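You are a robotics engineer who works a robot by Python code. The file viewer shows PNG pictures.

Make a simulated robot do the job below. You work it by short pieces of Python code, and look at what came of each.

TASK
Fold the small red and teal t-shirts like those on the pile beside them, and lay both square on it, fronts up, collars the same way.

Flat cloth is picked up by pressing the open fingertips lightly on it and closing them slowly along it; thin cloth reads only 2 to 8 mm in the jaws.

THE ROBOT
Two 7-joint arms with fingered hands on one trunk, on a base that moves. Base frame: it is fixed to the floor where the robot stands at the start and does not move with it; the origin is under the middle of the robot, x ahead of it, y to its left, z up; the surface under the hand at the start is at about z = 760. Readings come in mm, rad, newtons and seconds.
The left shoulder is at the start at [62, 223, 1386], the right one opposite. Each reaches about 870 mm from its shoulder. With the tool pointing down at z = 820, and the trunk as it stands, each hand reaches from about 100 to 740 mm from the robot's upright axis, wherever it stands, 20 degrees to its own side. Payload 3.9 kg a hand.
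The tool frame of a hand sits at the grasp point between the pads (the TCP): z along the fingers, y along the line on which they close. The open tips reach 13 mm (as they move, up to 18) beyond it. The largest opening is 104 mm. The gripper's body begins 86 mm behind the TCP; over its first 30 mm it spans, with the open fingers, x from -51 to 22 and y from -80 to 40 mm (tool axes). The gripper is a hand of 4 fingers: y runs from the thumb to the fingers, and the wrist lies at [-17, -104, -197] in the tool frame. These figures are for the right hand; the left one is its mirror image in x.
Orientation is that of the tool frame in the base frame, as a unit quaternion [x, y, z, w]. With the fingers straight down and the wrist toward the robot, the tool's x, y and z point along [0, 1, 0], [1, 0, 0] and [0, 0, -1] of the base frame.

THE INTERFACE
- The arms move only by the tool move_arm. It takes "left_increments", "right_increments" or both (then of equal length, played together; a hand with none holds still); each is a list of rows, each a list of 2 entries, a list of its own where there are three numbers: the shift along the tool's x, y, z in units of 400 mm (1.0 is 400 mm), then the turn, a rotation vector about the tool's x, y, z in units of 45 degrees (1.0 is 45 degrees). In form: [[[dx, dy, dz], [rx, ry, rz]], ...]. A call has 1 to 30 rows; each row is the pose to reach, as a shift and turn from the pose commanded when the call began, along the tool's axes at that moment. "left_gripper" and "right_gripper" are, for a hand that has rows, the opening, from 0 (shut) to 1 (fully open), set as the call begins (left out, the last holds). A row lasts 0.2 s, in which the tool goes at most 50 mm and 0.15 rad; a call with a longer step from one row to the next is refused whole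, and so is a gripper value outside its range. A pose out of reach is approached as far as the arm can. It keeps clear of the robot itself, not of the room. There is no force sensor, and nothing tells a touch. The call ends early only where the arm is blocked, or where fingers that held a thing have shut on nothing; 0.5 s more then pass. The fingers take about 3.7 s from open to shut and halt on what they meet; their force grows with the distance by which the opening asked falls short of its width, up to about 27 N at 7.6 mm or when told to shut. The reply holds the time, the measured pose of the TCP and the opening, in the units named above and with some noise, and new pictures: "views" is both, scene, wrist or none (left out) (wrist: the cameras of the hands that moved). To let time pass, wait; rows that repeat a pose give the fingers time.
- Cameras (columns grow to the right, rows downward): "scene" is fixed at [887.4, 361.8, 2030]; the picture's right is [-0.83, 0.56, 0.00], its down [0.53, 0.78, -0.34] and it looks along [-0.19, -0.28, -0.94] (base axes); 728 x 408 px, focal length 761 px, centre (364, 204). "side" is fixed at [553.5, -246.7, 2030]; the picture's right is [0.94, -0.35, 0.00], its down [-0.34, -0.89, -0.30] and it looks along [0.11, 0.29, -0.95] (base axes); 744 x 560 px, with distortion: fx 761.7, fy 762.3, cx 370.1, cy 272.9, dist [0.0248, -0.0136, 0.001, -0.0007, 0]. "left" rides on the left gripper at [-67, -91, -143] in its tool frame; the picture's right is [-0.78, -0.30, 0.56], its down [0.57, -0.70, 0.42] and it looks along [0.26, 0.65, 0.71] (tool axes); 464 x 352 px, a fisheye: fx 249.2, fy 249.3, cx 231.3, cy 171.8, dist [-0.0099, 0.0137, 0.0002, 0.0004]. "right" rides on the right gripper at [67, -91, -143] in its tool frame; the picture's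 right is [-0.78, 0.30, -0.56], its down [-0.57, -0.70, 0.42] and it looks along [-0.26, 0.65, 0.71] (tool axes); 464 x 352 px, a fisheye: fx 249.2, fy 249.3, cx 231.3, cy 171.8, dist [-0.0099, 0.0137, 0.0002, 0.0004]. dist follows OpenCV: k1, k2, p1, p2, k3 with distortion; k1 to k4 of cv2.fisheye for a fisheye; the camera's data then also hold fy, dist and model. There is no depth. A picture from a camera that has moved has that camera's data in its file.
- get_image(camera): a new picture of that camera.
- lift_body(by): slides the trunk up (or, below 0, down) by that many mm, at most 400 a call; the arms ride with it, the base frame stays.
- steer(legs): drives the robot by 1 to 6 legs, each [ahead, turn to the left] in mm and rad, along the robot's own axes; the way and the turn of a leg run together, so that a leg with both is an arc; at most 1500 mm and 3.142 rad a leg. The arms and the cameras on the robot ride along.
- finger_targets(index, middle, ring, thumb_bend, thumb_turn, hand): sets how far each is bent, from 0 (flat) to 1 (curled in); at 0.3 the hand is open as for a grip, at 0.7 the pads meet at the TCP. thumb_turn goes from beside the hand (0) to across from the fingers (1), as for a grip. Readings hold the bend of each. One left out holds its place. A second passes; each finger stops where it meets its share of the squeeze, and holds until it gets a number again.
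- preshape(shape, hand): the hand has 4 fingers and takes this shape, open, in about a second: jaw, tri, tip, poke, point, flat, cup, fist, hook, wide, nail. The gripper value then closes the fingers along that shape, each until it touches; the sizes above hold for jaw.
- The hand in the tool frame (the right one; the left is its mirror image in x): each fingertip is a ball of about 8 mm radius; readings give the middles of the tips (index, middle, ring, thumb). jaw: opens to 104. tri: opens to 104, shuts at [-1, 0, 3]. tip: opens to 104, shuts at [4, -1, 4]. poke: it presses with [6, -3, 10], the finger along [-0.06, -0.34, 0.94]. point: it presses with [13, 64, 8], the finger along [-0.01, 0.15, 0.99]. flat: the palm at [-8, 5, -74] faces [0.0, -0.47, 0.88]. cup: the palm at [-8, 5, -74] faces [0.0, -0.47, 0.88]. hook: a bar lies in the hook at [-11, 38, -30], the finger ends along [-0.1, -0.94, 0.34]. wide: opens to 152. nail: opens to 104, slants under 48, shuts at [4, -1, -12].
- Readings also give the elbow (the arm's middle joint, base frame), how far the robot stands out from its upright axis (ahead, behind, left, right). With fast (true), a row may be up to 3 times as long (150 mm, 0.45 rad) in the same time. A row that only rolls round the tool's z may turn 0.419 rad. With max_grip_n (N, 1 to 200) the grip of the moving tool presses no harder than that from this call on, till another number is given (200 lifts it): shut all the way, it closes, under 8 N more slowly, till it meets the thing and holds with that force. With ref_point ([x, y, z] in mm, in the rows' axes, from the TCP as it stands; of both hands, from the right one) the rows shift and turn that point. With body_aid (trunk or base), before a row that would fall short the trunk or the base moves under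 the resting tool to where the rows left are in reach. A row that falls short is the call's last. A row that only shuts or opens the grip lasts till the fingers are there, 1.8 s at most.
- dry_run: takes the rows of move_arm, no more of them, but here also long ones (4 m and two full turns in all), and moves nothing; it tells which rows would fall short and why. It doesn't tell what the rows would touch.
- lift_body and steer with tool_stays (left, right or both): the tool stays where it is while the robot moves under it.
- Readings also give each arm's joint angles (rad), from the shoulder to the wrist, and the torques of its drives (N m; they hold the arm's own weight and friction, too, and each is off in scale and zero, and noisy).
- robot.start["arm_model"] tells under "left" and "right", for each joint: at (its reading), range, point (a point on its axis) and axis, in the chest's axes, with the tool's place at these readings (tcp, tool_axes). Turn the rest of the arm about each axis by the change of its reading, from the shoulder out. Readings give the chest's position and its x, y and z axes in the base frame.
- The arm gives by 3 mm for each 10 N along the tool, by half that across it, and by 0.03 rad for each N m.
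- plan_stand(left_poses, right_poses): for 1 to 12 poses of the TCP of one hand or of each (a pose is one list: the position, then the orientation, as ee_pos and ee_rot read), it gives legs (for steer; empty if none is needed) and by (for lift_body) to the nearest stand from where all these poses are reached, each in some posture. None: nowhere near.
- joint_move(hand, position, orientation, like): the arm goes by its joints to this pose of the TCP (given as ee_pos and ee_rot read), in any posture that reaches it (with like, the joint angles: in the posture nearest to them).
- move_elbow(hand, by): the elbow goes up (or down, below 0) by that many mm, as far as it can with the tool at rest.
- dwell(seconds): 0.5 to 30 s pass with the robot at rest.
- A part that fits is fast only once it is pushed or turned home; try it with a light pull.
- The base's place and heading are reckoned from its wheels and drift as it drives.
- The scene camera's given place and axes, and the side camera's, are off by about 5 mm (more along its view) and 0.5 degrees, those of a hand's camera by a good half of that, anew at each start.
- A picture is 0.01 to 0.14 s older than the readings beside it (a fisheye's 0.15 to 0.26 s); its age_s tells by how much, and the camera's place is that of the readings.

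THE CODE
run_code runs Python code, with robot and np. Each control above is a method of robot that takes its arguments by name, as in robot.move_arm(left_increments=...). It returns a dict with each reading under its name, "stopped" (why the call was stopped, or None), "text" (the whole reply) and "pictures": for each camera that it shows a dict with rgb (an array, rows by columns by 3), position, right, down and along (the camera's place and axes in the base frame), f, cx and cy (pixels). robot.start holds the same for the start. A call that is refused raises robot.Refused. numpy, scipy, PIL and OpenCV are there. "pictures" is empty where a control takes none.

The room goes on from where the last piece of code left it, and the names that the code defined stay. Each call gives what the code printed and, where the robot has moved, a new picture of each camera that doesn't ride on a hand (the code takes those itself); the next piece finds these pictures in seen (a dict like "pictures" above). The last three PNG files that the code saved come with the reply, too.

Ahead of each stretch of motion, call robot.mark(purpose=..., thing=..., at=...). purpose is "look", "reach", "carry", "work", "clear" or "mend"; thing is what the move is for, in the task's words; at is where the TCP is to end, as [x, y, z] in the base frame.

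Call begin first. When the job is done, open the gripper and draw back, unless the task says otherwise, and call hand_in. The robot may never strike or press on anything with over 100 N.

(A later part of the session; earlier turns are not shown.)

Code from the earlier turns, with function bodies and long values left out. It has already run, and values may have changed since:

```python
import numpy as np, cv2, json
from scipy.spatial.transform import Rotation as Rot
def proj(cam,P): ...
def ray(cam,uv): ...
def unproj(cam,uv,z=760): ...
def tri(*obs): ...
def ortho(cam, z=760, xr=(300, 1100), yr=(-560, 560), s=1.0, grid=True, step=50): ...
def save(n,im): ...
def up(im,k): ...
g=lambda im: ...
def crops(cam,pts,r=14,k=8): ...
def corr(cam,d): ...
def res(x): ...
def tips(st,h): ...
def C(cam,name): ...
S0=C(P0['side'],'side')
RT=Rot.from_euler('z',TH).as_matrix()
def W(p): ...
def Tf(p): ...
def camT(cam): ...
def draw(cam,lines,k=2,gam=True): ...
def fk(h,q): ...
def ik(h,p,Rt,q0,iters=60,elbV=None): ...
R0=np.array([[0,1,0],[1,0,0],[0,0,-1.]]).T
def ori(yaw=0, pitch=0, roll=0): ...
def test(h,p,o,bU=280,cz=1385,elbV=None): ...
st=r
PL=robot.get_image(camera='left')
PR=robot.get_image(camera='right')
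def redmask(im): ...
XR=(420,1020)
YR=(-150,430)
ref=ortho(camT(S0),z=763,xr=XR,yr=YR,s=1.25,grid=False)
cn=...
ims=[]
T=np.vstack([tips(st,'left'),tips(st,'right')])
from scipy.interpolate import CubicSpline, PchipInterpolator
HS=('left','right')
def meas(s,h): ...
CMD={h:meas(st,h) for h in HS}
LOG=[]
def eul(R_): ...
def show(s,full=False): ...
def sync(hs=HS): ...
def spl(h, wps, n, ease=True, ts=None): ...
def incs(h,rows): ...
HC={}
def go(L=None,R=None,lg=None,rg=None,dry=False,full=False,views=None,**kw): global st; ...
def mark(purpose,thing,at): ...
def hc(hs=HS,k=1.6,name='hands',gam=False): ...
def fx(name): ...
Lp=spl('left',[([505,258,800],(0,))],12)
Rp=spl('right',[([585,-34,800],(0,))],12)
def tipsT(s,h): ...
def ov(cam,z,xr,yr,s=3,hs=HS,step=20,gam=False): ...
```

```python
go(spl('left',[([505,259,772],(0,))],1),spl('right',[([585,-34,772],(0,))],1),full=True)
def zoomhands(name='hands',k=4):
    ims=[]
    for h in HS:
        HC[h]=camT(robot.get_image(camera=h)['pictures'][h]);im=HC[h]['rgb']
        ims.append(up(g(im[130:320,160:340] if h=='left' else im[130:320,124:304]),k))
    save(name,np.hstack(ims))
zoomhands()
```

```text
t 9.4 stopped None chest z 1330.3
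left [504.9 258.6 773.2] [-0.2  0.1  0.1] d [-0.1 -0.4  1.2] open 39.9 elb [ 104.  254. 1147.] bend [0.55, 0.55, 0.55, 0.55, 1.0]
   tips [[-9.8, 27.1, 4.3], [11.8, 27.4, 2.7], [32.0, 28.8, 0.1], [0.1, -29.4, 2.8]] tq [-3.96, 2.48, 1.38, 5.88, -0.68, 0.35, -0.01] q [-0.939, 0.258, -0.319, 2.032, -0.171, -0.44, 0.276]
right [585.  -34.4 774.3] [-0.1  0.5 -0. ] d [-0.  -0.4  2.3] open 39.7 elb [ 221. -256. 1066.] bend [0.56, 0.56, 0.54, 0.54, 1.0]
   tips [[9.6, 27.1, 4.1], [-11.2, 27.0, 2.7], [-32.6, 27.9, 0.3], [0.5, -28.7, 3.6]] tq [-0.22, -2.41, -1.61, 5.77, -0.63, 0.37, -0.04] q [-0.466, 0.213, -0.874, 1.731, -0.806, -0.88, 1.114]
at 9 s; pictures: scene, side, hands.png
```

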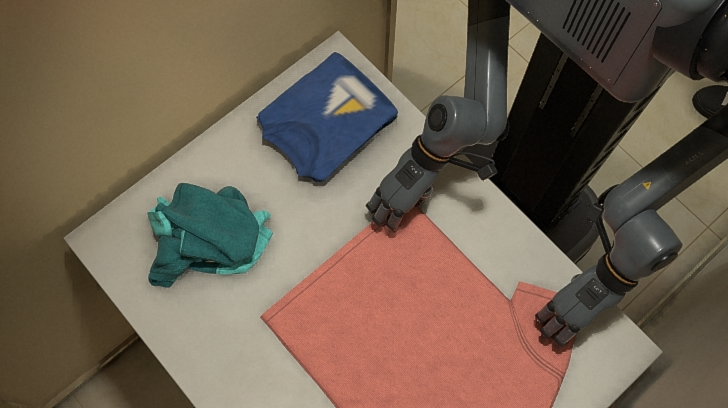

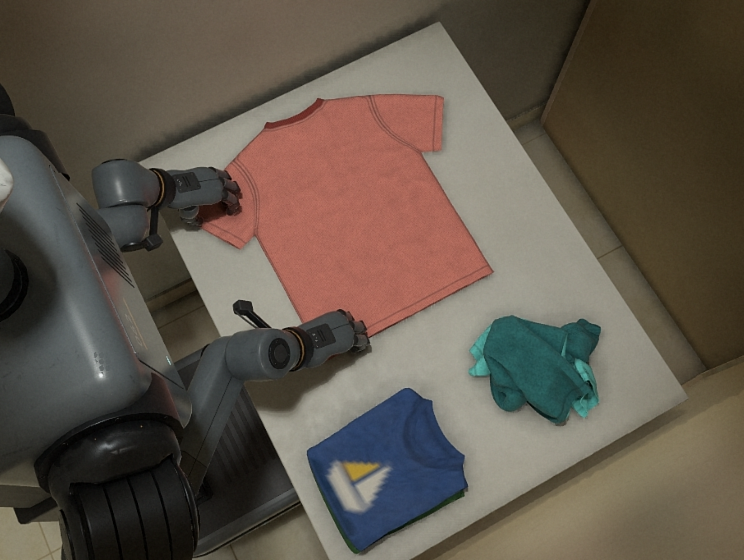

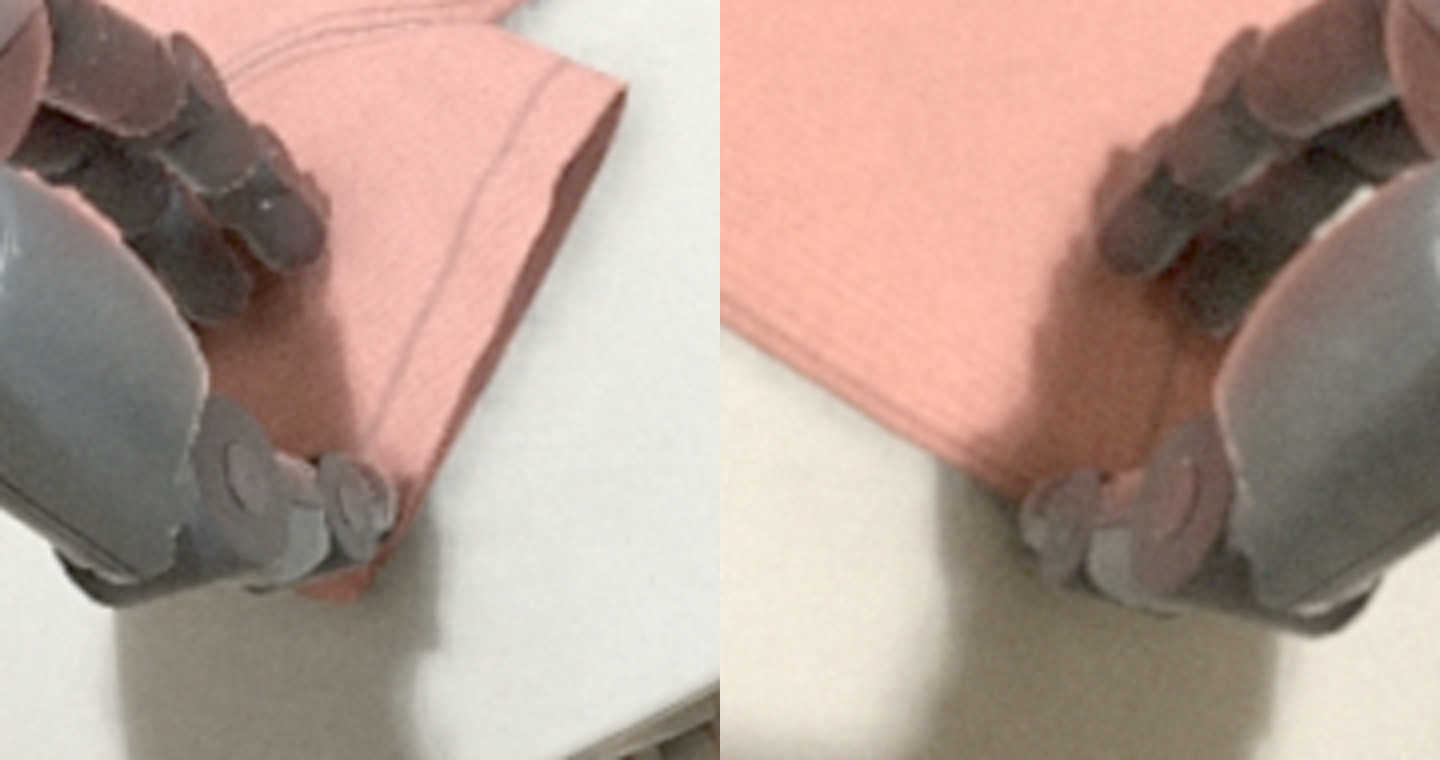

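```python
def lin(h,p,n,o=None):
    return spl(h,[(p,eul(CMD[h][1]) if o is None else o)],n,ease=False)
def hold(rows,n): return rows+[rows[-1]]*n
mark('work','red t-shirt',[521,259,772])
go(hold(lin('left',[521,259,771.5],6),2),hold(lin('right',[601,-34,772.5],6),2),lg=0,rg=0,full=True)
zoomhands()
```

```text
t 11.5 stopped None chest z 1330.2
left [521.9 258.5 773.6] [-0.2  0.2  0.2] d [ 0.9 -0.5  2.1] open 0.0 elb [ 114.  258. 1137.] bend [0.68, 0.71, 0.72, 0.7, 1.0]
   tips [[-7.1, 6.2, 4.8], [11.1, 4.4, 3.8], [29.6, -0.5, 0.7], [-0.4, -9.6, 4.3]] tq [-4.94, 1.74, 1.52, 4.88, -0.71, -0.01, -0.09] q [-0.892, 0.258, -0.319, 2.025, -0.162, -0.475, 0.279]
right [602.2 -33.7 775.6] [-0.1  0.5  0.1] d [1.2 0.3 3.1] open 0.0 elb [ 233. -253. 1061.] bend [0.67, 0.7, 0.72, 0.7, 1.0]
   tips [[7.2, 4.0, 4.4], [-11.0, 4.4, 5.4], [-28.9, 0.7, 0.4], [-0.4, -10.2, 4.7]] tq [-0.52, -1.95, -1.14, 4.25, -0.04, -0.51, -0.21] q [-0.428, 0.195, -0.859, 1.717, -0.768, -0.888, 1.082]
at 12 s; pictures: scene, side, hands.png
```

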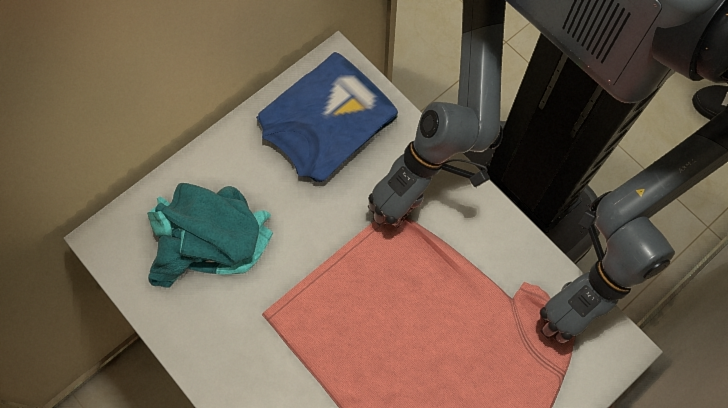

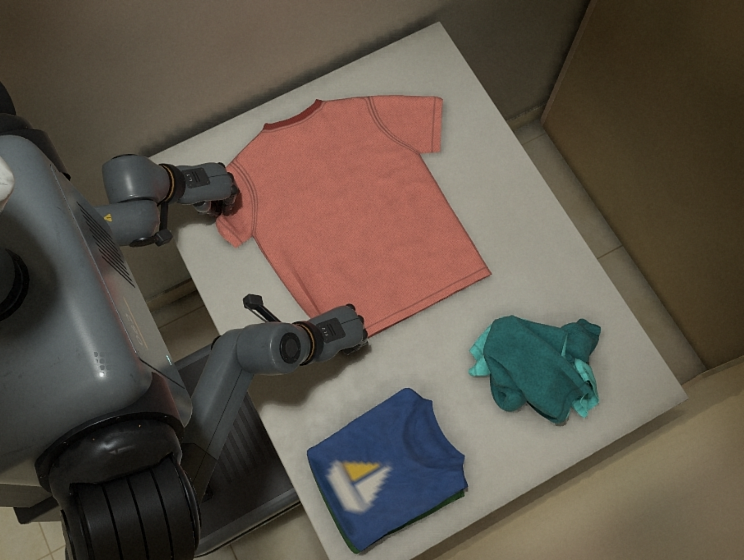

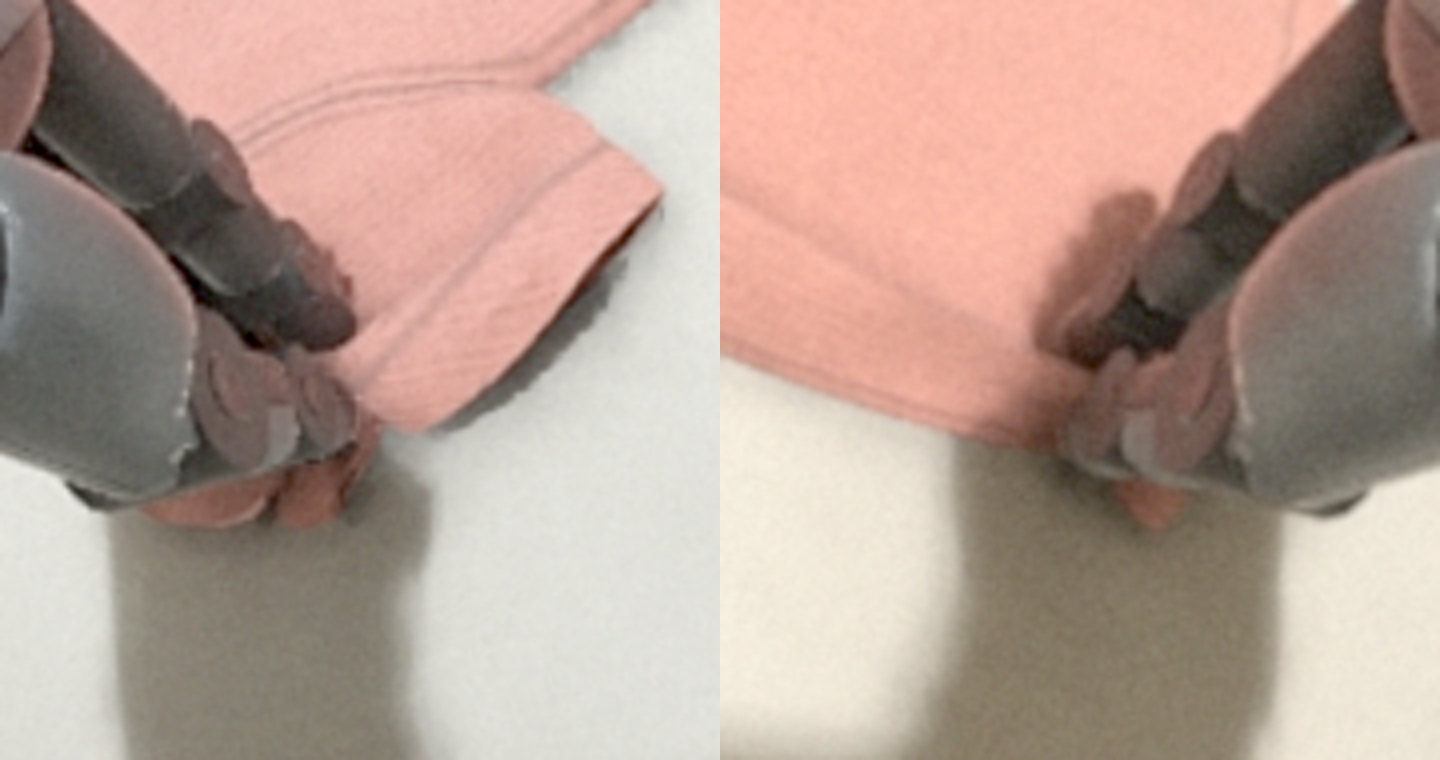

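```python
mark('work','red t-shirt',[735,259,792])
go(spl('left',[([535,259,810],(0,-5)),([590,259,850],(0,-18))],6),spl('right',[([603,-34,786],(0,-5)),([620,-34,797],(0,-18))],6),full=True)
hc()
```

```text
t 13.6 stopped None chest z 1329.2
left [589.7 258.8 849.1] [  0.1 -18.2   0.3] d [-0.3 -0.2 -0.9] open 0.0 elb [ 206.  312. 1084.] bend [0.68, 0.71, 0.72, 0.7, 1.0]
   tips [[-7.8, 3.6, 4.9], [11.1, 4.4, 3.8], [29.6, -0.5, 0.7], [1.0, -9.5, 3.4]] tq [1.17, 2.62, 2.46, 8.19, -1.07, 0.49, -0.03] q [-0.524, 0.38, -0.305, 2.206, 0.096, -1.281, 0.316]
right [619.2 -34.7 797. ] [  0.  -18.3   0. ] d [-0.8 -0.7  0. ] open 0.0 elb [ 310. -265. 1043.] bend [0.7, 0.71, 0.72, 0.7, 1.0]
   tips [[6.6, 3.3, 4.3], [-11.0, 4.4, 5.4], [-28.9, 0.7, 0.4], [-1.7, -7.8, 4.1]] tq [3.85, -4.16, 1.41, 8.04, -1.17, 0.31, -0.13] q [-0.168, 0.222, -0.86, 1.81, -0.225, -1.321, 0.878]
at 14 s; pictures: scene, side, hands.png
```

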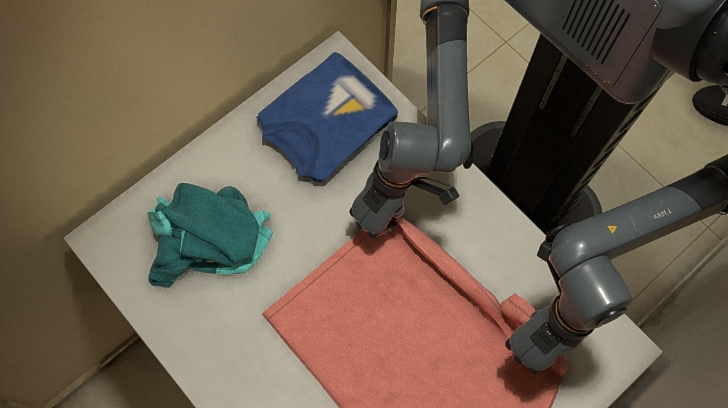

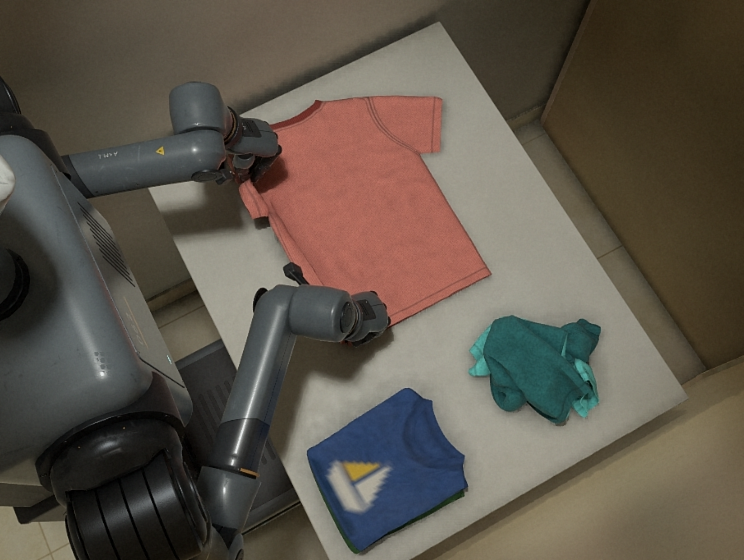

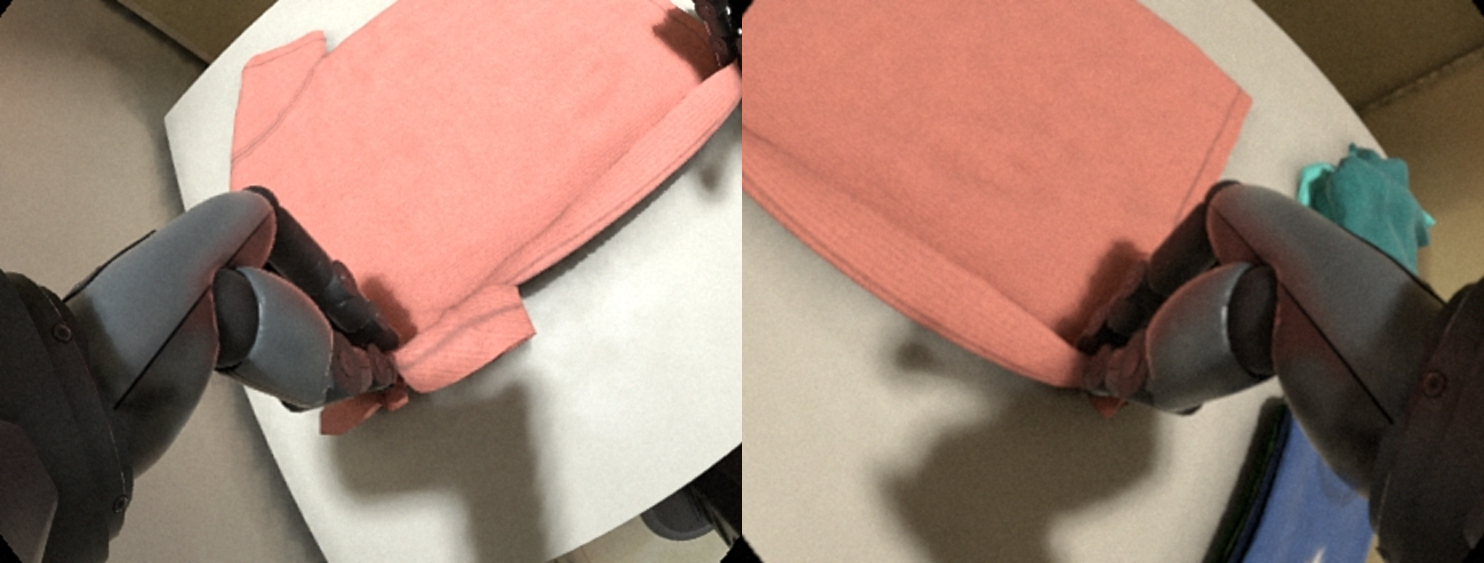

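```python
Lp=spl('left',[([660,259,850],(0,-32)),([732,259,800],(0,-48))],8);Rp=spl('right',[([640,-34,799],(0,-32)),([658,-34,790],(0,-48))],8)
go(Lp,Rp,dry=True)
go(Lp,Rp,full=True)
hc()
```

```text
every row is in reach
left fingertips at the last pose, as now bent (base frame): [[692.0, 343.0, 793.0], [691.0, 361.0, 794.0], [688.0, 378.0, 799.0], [683.0, 350.0, 804.0]]
right fingertips at the last pose, as now bent (base frame): [[654.0, 56.0, 784.0], [656.0, 38.0, 783.0], [660.0, 21.0, 789.0], [648.0, 46.0, 793.0]]
t 16.3 stopped None chest z 1330.0
left [731.5 258.6 799.3] [  0.  -47.9   0.2] d [-0.5 -0.4 -0.7] open 0.0 elb [ 465.  294. 1077.] bend [0.68, 0.71, 0.72, 0.7, 1.0]
   tips [[-7.8, 3.6, 4.9], [11.1, 4.4, 3.8], [29.6, -0.5, 0.7], [1.8, -8.1, 3.6]] tq [13.09, 3.57, 3.17, 7.09, -0.92, -0.06, 0.01] q [0.337, 0.304, -0.323, 1.227, 0.445, -1.644, 0.269]
right [657.5 -34.  789.6] [  0.2 -47.9   0. ] d [-0.5 -0.  -0.4] open 0.0 elb [ 455. -253. 1062.] bend [0.69, 0.7, 0.72, 0.7, 1.0]
   tips [[6.6, 3.3, 4.3], [-11.0, 4.4, 5.4], [-28.9, 0.7, 0.4], [-1.7, -7.8, 4.1]] tq [8.02, -1.75, 4.64, 7.55, -0.88, -0.1, -0.09] q [0.305, 0.201, -0.801, 1.431, 0.499, -1.62, 0.829]
at 16 s; pictures: scene, side, hands.png
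```

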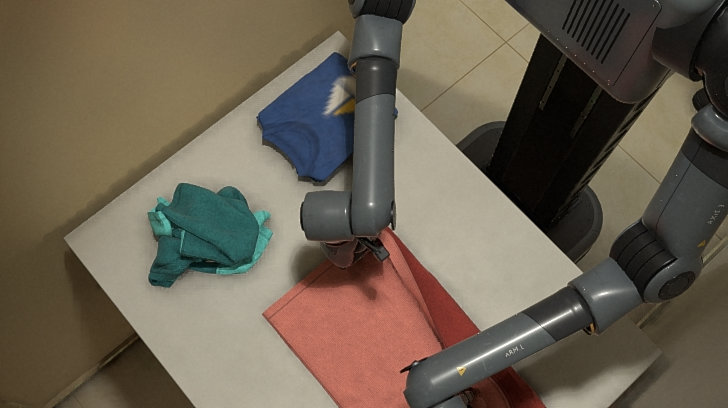

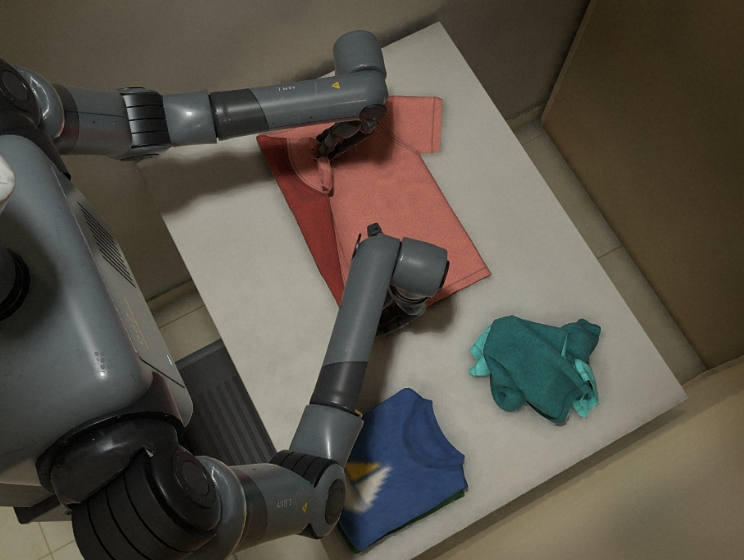

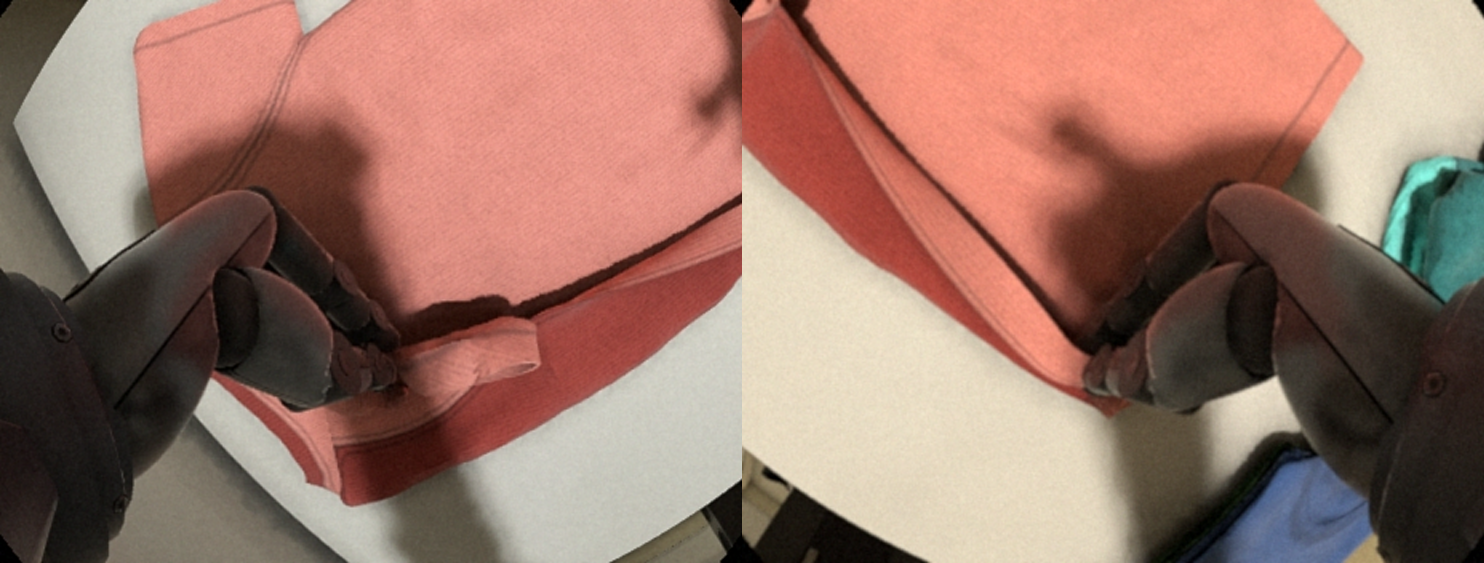

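```python
def top(names=('side','scene'),z=765,xr=(420,1020),yr=(-150,430),s=1.25,name='top',gam=False,step=50):
    ims=[ortho(HC[n] if n in HS else fx(n),z=z,xr=xr,yr=yr,s=s,step=step) for n in names]
    im=np.hstack(ims);save(name,g(im) if gam else im)
top(xr=(540,860),yr=(-100,420),s=1.45)
top(HS,xr=(540,860),yr=(-100,420),s=1.45,name='top2')
```

```text
at 16 s; pictures: top.png, top2.png
```

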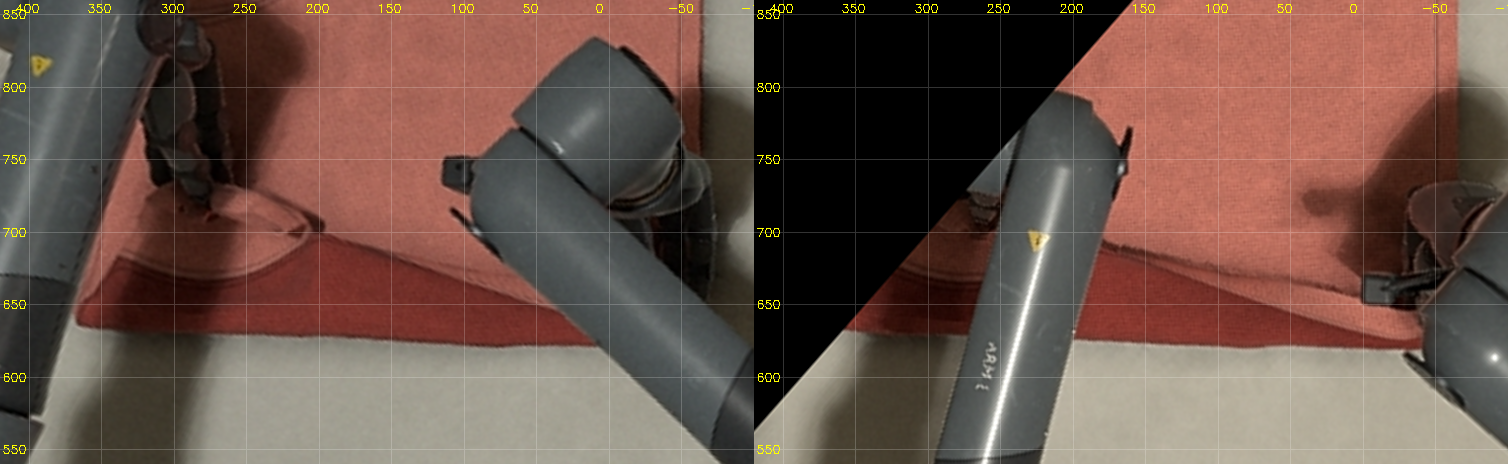

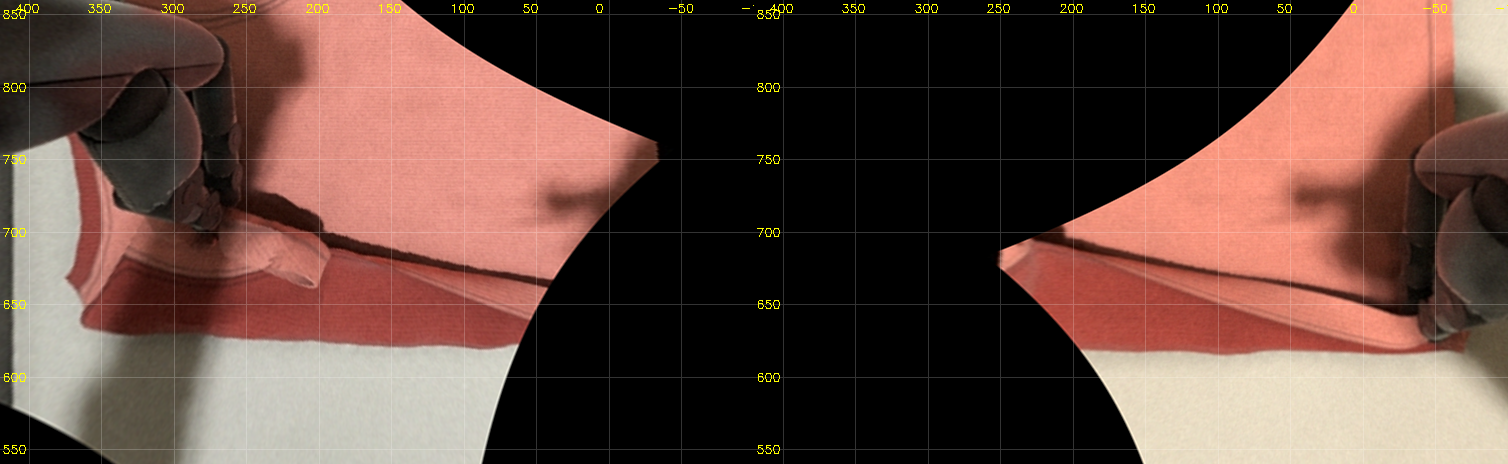

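```python
go(lin('left',[732,259,794],2),lin('right',[672,-34,792],2))
mark('clear','red t-shirt',[742,259,795])
go(lin('left',[740,259,795],4,(0,-45)),lin('right',[680,-34,794],4,(0,-45)),lg=0.3,rg=0.3,full=True)
hc()
```

```text
t 17.3 stopped None chest z 1329.6
left [731.9 259.1 793.6] [  0.  -47.9   0.2] d [-0.1  0.1 -0.4] open 0.0 elb [ 466.  293. 1077.] bend [0.68, 0.71, 0.72, 0.7, 1.0]
right [671.5 -34.2 791.6] [  0.2 -48.    0.2] d [-0.5 -0.2 -0.4] open 0.0 elb [ 473. -257. 1070.] bend [0.69, 0.7, 0.72, 0.7, 1.0]
t 18.6 stopped None chest z 1329.6
left [739.5 259.  794.6] [ -0.2 -45.3  -0.1] d [-0.5  0.  -0.4] open 33.1 elb [ 463.  294. 1076.] bend [0.58, 0.58, 0.58, 0.57, 1.0]
   tips [[-8.9, 23.8, 4.2], [9.7, 23.8, 3.9], [31.2, 23.2, 1.0], [0.6, -25.0, 2.7]] tq [13.06, 3.74, 3.23, 6.95, -0.8, -0.01, -0.03] q [0.328, 0.305, -0.321, 1.232, 0.435, -1.593, 0.265]
right [679.4 -34.7 792.8] [  0.4 -44.9   0.3] d [-0.6 -0.7 -1.2] open 32.1 elb [ 471. -261. 1070.] bend [0.58, 0.58, 0.58, 0.58, 1.0]
   tips [[8.8, 23.0, 3.4], [-10.9, 22.3, 3.8], [-31.3, 23.0, -0.1], [0.3, -24.6, 2.8]] tq [8.81, -1.29, 5.49, 7.31, -0.9, 0.23, -0.05] q [0.365, 0.241, -0.843, 1.422, 0.538, -1.569, 0.86]
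at 19 s; pictures: scene, side, hands.png
```

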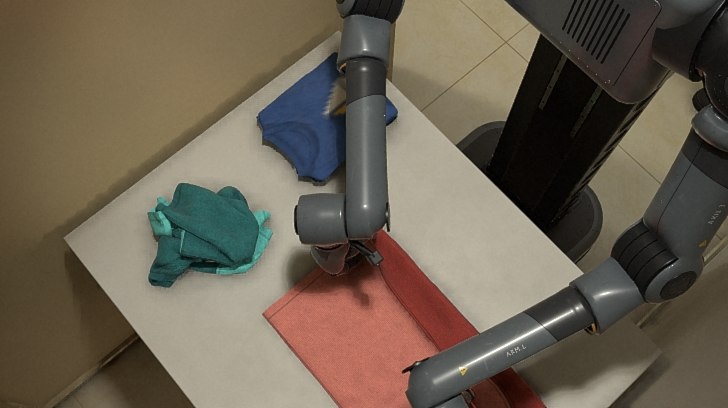

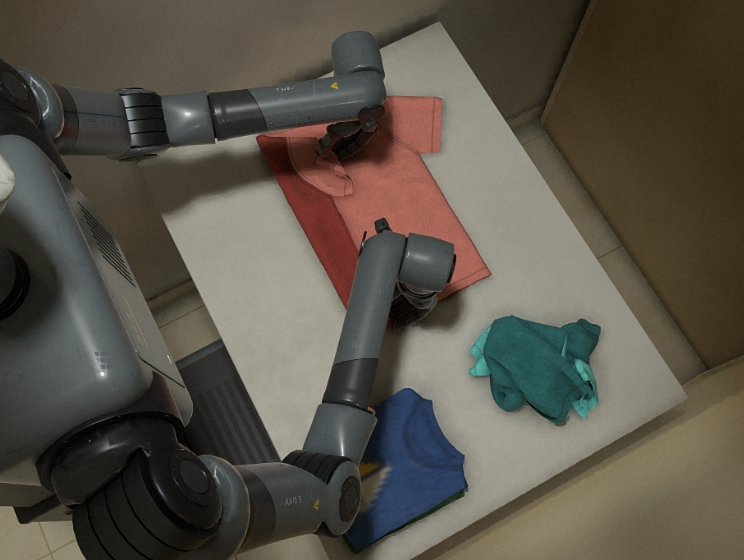

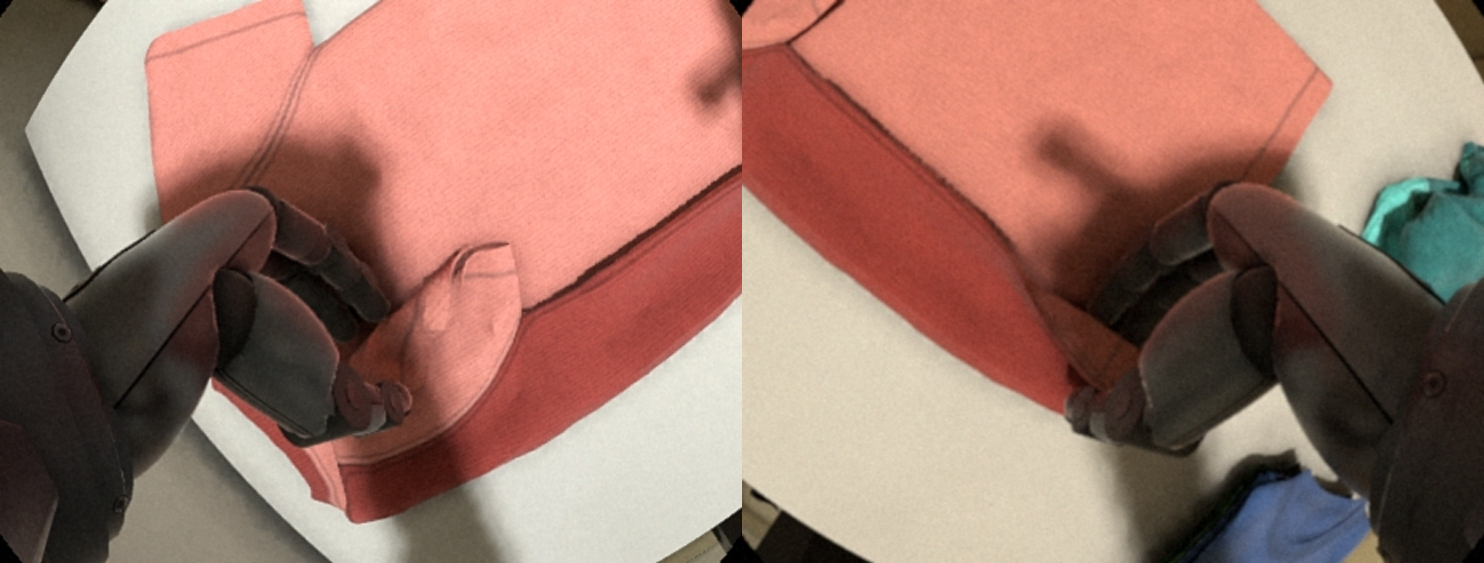

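```python
show(st)
print({h:(CMD[h][0],eul(CMD[h][1])) for h in HS})
zoomhands()
top(xr=(560,860),yr=(-100,420),s=1.45,gam=True)
```

```text
t 18.6 stopped None chest z 1329.6
left [739.5 259.  794.6] [ -0.2 -45.3  -0.1] d [-0.5  0.  -0.4] open 33.1 elb [ 463.  294. 1076.] bend [0.58, 0.58, 0.58, 0.57, 1.0]
right [679.4 -34.7 792.8] [  0.4 -44.9   0.3] d [-0.6 -0.7 -1.2] open 32.1 elb [ 471. -261. 1070.] bend [0.58, 0.58, 0.58, 0.58, 1.0]
{'left': (array([740., 259., 795.]), array([  0., -45.,   0.])), 'right': (array([680., -34., 794.]), array([  0., -45.,   0.]))}
at 19 s; pictures: hands.png, top.png
```

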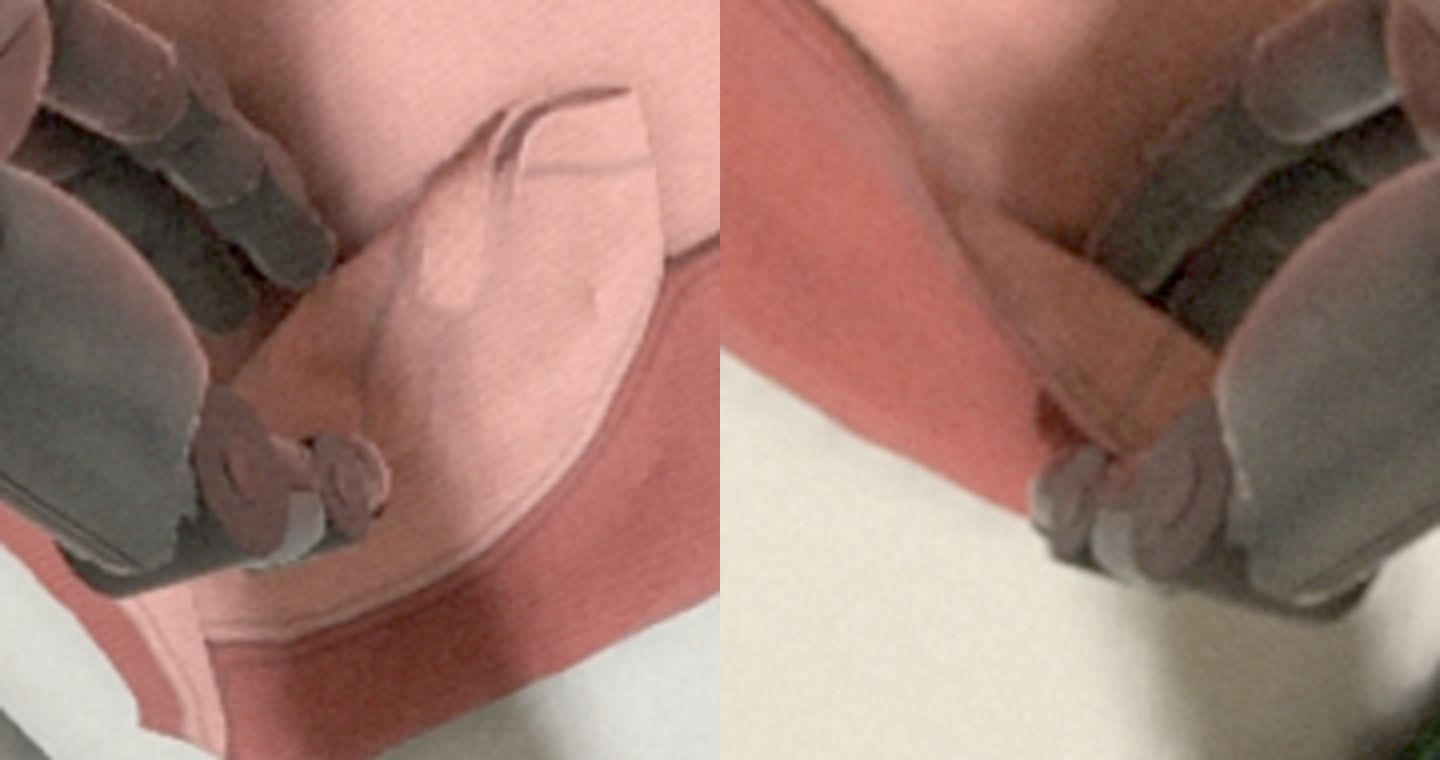

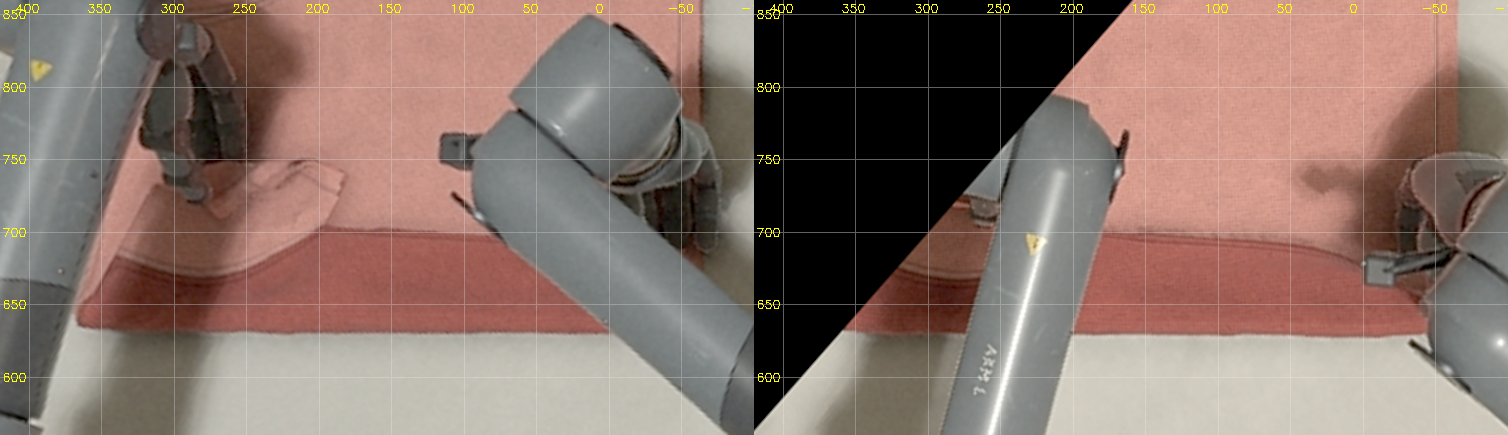

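```python
mark('work','red t-shirt',[810,264,783])
Lp=spl('left',[([738,263,788],(0,-15)),([742,265,782],(0,0)),([812,265,782],(0,0))],12,ts=[0.42,0.62,1])
Rp=spl('right',[([673,-37,788],(0,-15)),([674,-40,782],(0,0)),([745,-40,782],(0,0))],12,ts=[0.42,0.62,1])
go(Lp,Rp,lg=0.38,rg=0.38)
hc()
top(xr=(560,1000),yr=(-100,420),s=1.4,gam=True)
```

```text
Traceback (most recent call last):
  File "code20", line 5, in <module>
    go(Lp,Rp,lg=0.38,rg=0.38)
    ~~^^^^^^^^^^^^^^^^^^^^^^^
  File "code11", line 42, in go
    r=robot.move_arm(**a,**kw);st=r;LOG.append({k:v for k,v in r.items() if k!='pictures'})
Refused: row 6 steps farther than a row can; nothing moved
at 19 s; pictures: scene, side
```

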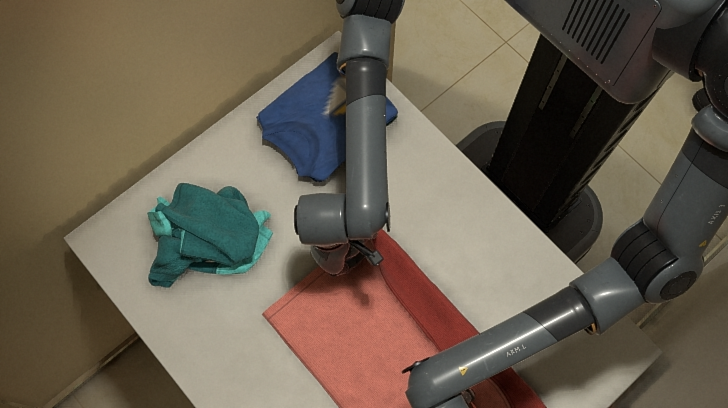

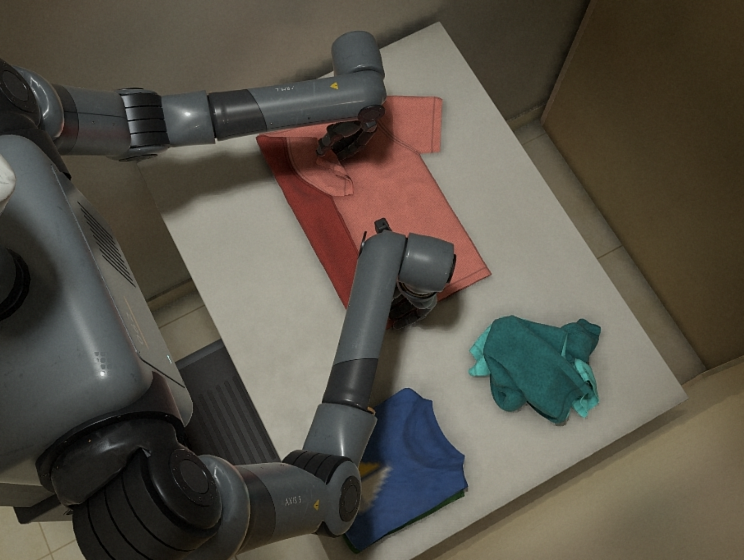

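```python
def maxstep(h,rows):
    pr=CMD[h];a=b=0
    for r in rows:
        a=max(a,np.linalg.norm(r[0]-pr[0]));b=max(b,Rot.from_matrix(pr[1].T@r[1]).magnitude());pr=r
    return a,b
def plan(L=None,R=None,n=3,ts=None,ease=True,vmax=48,wmax=0.145):
    while True:
        Lp=spl('left',L,n,ease,ts) if L else None;Rp=spl('right',R,n,ease,ts) if R else None
        if all(maxstep(h,r)[0]<=vmax and maxstep(h,r)[1]<=wmax for h,r in(('left',Lp),('right',Rp)) if r): return Lp,Rp
        n+=1
def chest():
    return Tf(st['chest position']),RT.T@np.array(st['chest axes']).T
def predict(h,rows,pr=True):
    c,A=chest();q=np.array(st[h+'_joint angles']);out=[]
    for p,R_ in rows:
        q,e,er,P=ik(h,A.T@(p-c),A.T@R_,q);out.append((q,e,er,P@A.T+c))
    E=np.array([o[3][3] for o in out]);Wr=np.array([o[3][5] for o in out]);sg=1 if h=='left' else -1
    i=np.argmax(sg*E[:,1]);j=np.argmax(sg*Wr[:,1])
    if pr: print(h,len(rows),'rows; max err %.1f %.2f'%(max(o[1] for o in out),max(o[2] for o in out)),'outer elbow',np.round(E[i]),'outer wrist',np.round(Wr[j]),'end q',np.round(out[-1][0],2))
    return out
Lp,Rp=plan([([738,263,788],(0,-15)),([742,265,782],(0,0)),([812,265,782],(0,0))],[([673,-37,788],(0,-15)),([674,-40,782],(0,0)),([745,-40,782],(0,0))],n=12,ts=[0.42,0.66,1])
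predict('left',Lp);predict('right',Rp)
go(Lp,Rp,lg=0.38,rg=0.38)
hc()
top(xr=(560,1000),yr=(-100,420),s=1.4,gam=True)
```

```text
left 12 rows; max err 0.0 0.00 outer elbow [ 349.  311. 1053.] outer wrist [679. 282. 979.] end q [ 0.01  0.3  -0.3   1.48  0.07 -0.78  0.36]
right 12 rows; max err 0.0 0.00 outer elbow [ 366. -324. 1058.] outer wrist [610. -57. 979.] end q [ 0.18  0.38 -1.03  1.54 -0.28 -1.03  1.27]
t 21.6 stopped None chest z 1329.5
left [811.9 265.4 781.2] [ 0.1 -0.2  0. ] d [-0.1  0.4 -0.8] open 39.5 elb [ 368.  298. 1051.] bend [0.55, 0.55, 0.55, 0.56, 1.0]
right [743.7 -40.2 781.1] [ 0.2 -0.2  0.1] d [-1.3 -0.2 -0.9] open 38.8 elb [ 412. -306. 1059.] bend [0.55, 0.55, 0.55, 0.56, 1.0]
at 22 s; pictures: scene, side, hands.png, top.png
```

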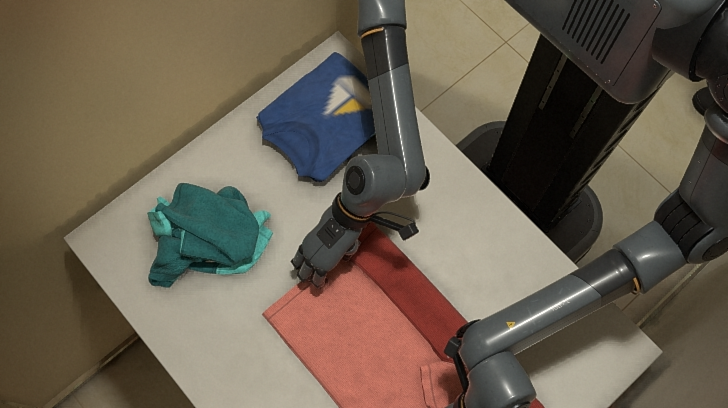

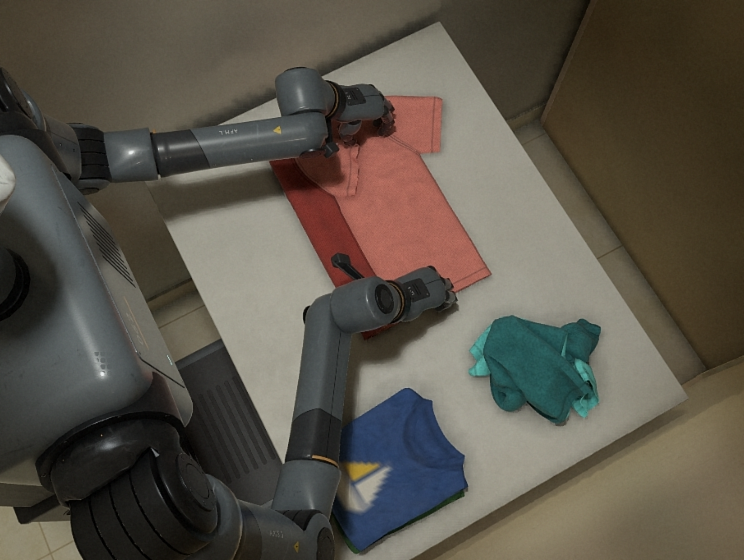

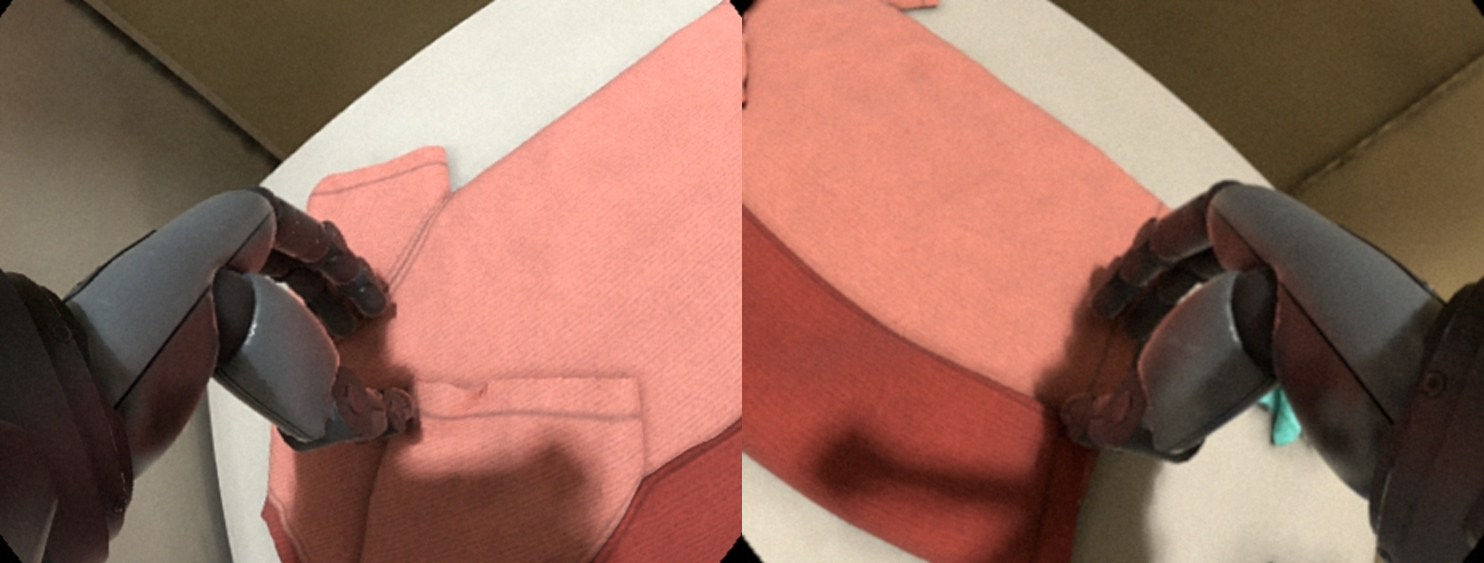

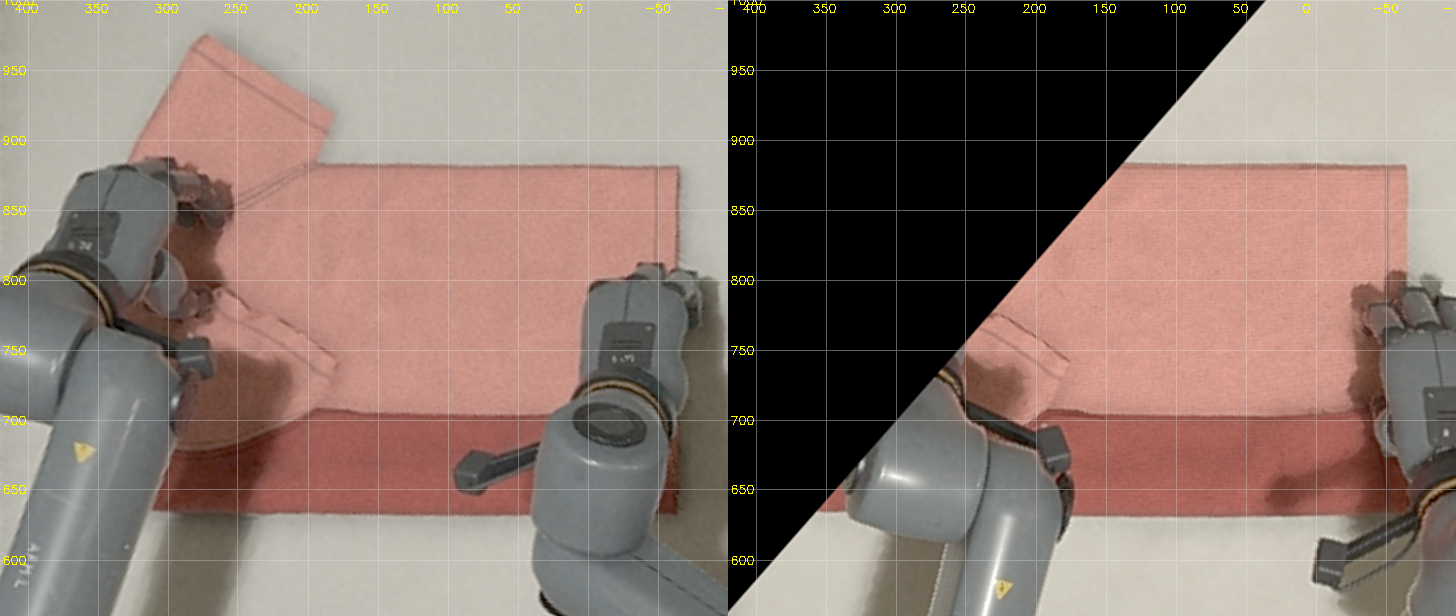

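```python
mark('reach','red t-shirt',[933,261,773])
Lp,Rp=plan([([860,263,798],(0,)),([925,261,792],(0,)),([933,261,775],(0,))],[([790,-38,798],(0,)),([846,-35,792],(0,)),([853,-35,776],(0,))],n=8)
predict('left',Lp);predict('right',Rp)
go(Lp,Rp,full=True)
zoomhands()
save('ov',np.hstack([ov(HC['left'],764,(820,1020),(140,340)),ov(HC['right'],764,(740,940),(-100,100))]))
```

```text
left 8 rows; max err 0.0 0.00 outer elbow [ 373.  298. 1051.] outer wrist [714. 282. 982.] end q [ 0.47  0.24 -0.32  0.87  0.19 -0.63  0.32]
right 8 rows; max err 0.0 0.00 outer elbow [ 417. -304. 1060.] outer wrist [646. -57. 982.] end q [ 0.44  0.25 -0.98  1.15 -0.1  -0.88  1.2 ]
t 23.8 stopped None chest z 1329.5
left [932.5 261.  774.6] [-0.  -0.2  0.2] d [-0.5  0.  -0.4] open 39.5 elb [ 500.  270. 1090.] bend [0.55, 0.55, 0.55, 0.56, 1.0]
   tips [[-8.6, 28.5, 3.1], [11.2, 27.5, 3.5], [31.8, 27.1, 1.3], [0.0, -28.2, 2.6]] tq [15.99, 3.17, 2.25, 6.97, -0.81, 0.81, 0.01] q [0.468, 0.237, -0.319, 0.869, 0.187, -0.635, 0.323]
right [852.3 -35.6 775.8] [ 0.2 -0.2  0. ] d [-0.7 -0.6 -0.2] open 38.8 elb [ 490. -258. 1079.] bend [0.55, 0.55, 0.55, 0.56, 1.0]
   tips [[9.4, 26.4, 4.1], [-11.0, 26.5, 4.3], [-32.3, 26.9, -0.3], [0.2, -28.7, 3.2]] tq [9.74, -0.47, 6.11, 6.89, -1.4, 0.41, 0.05] q [0.445, 0.25, -0.983, 1.15, -0.096, -0.878, 1.192]
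at 24 s; pictures: scene, side, hands.png, ov.png
```

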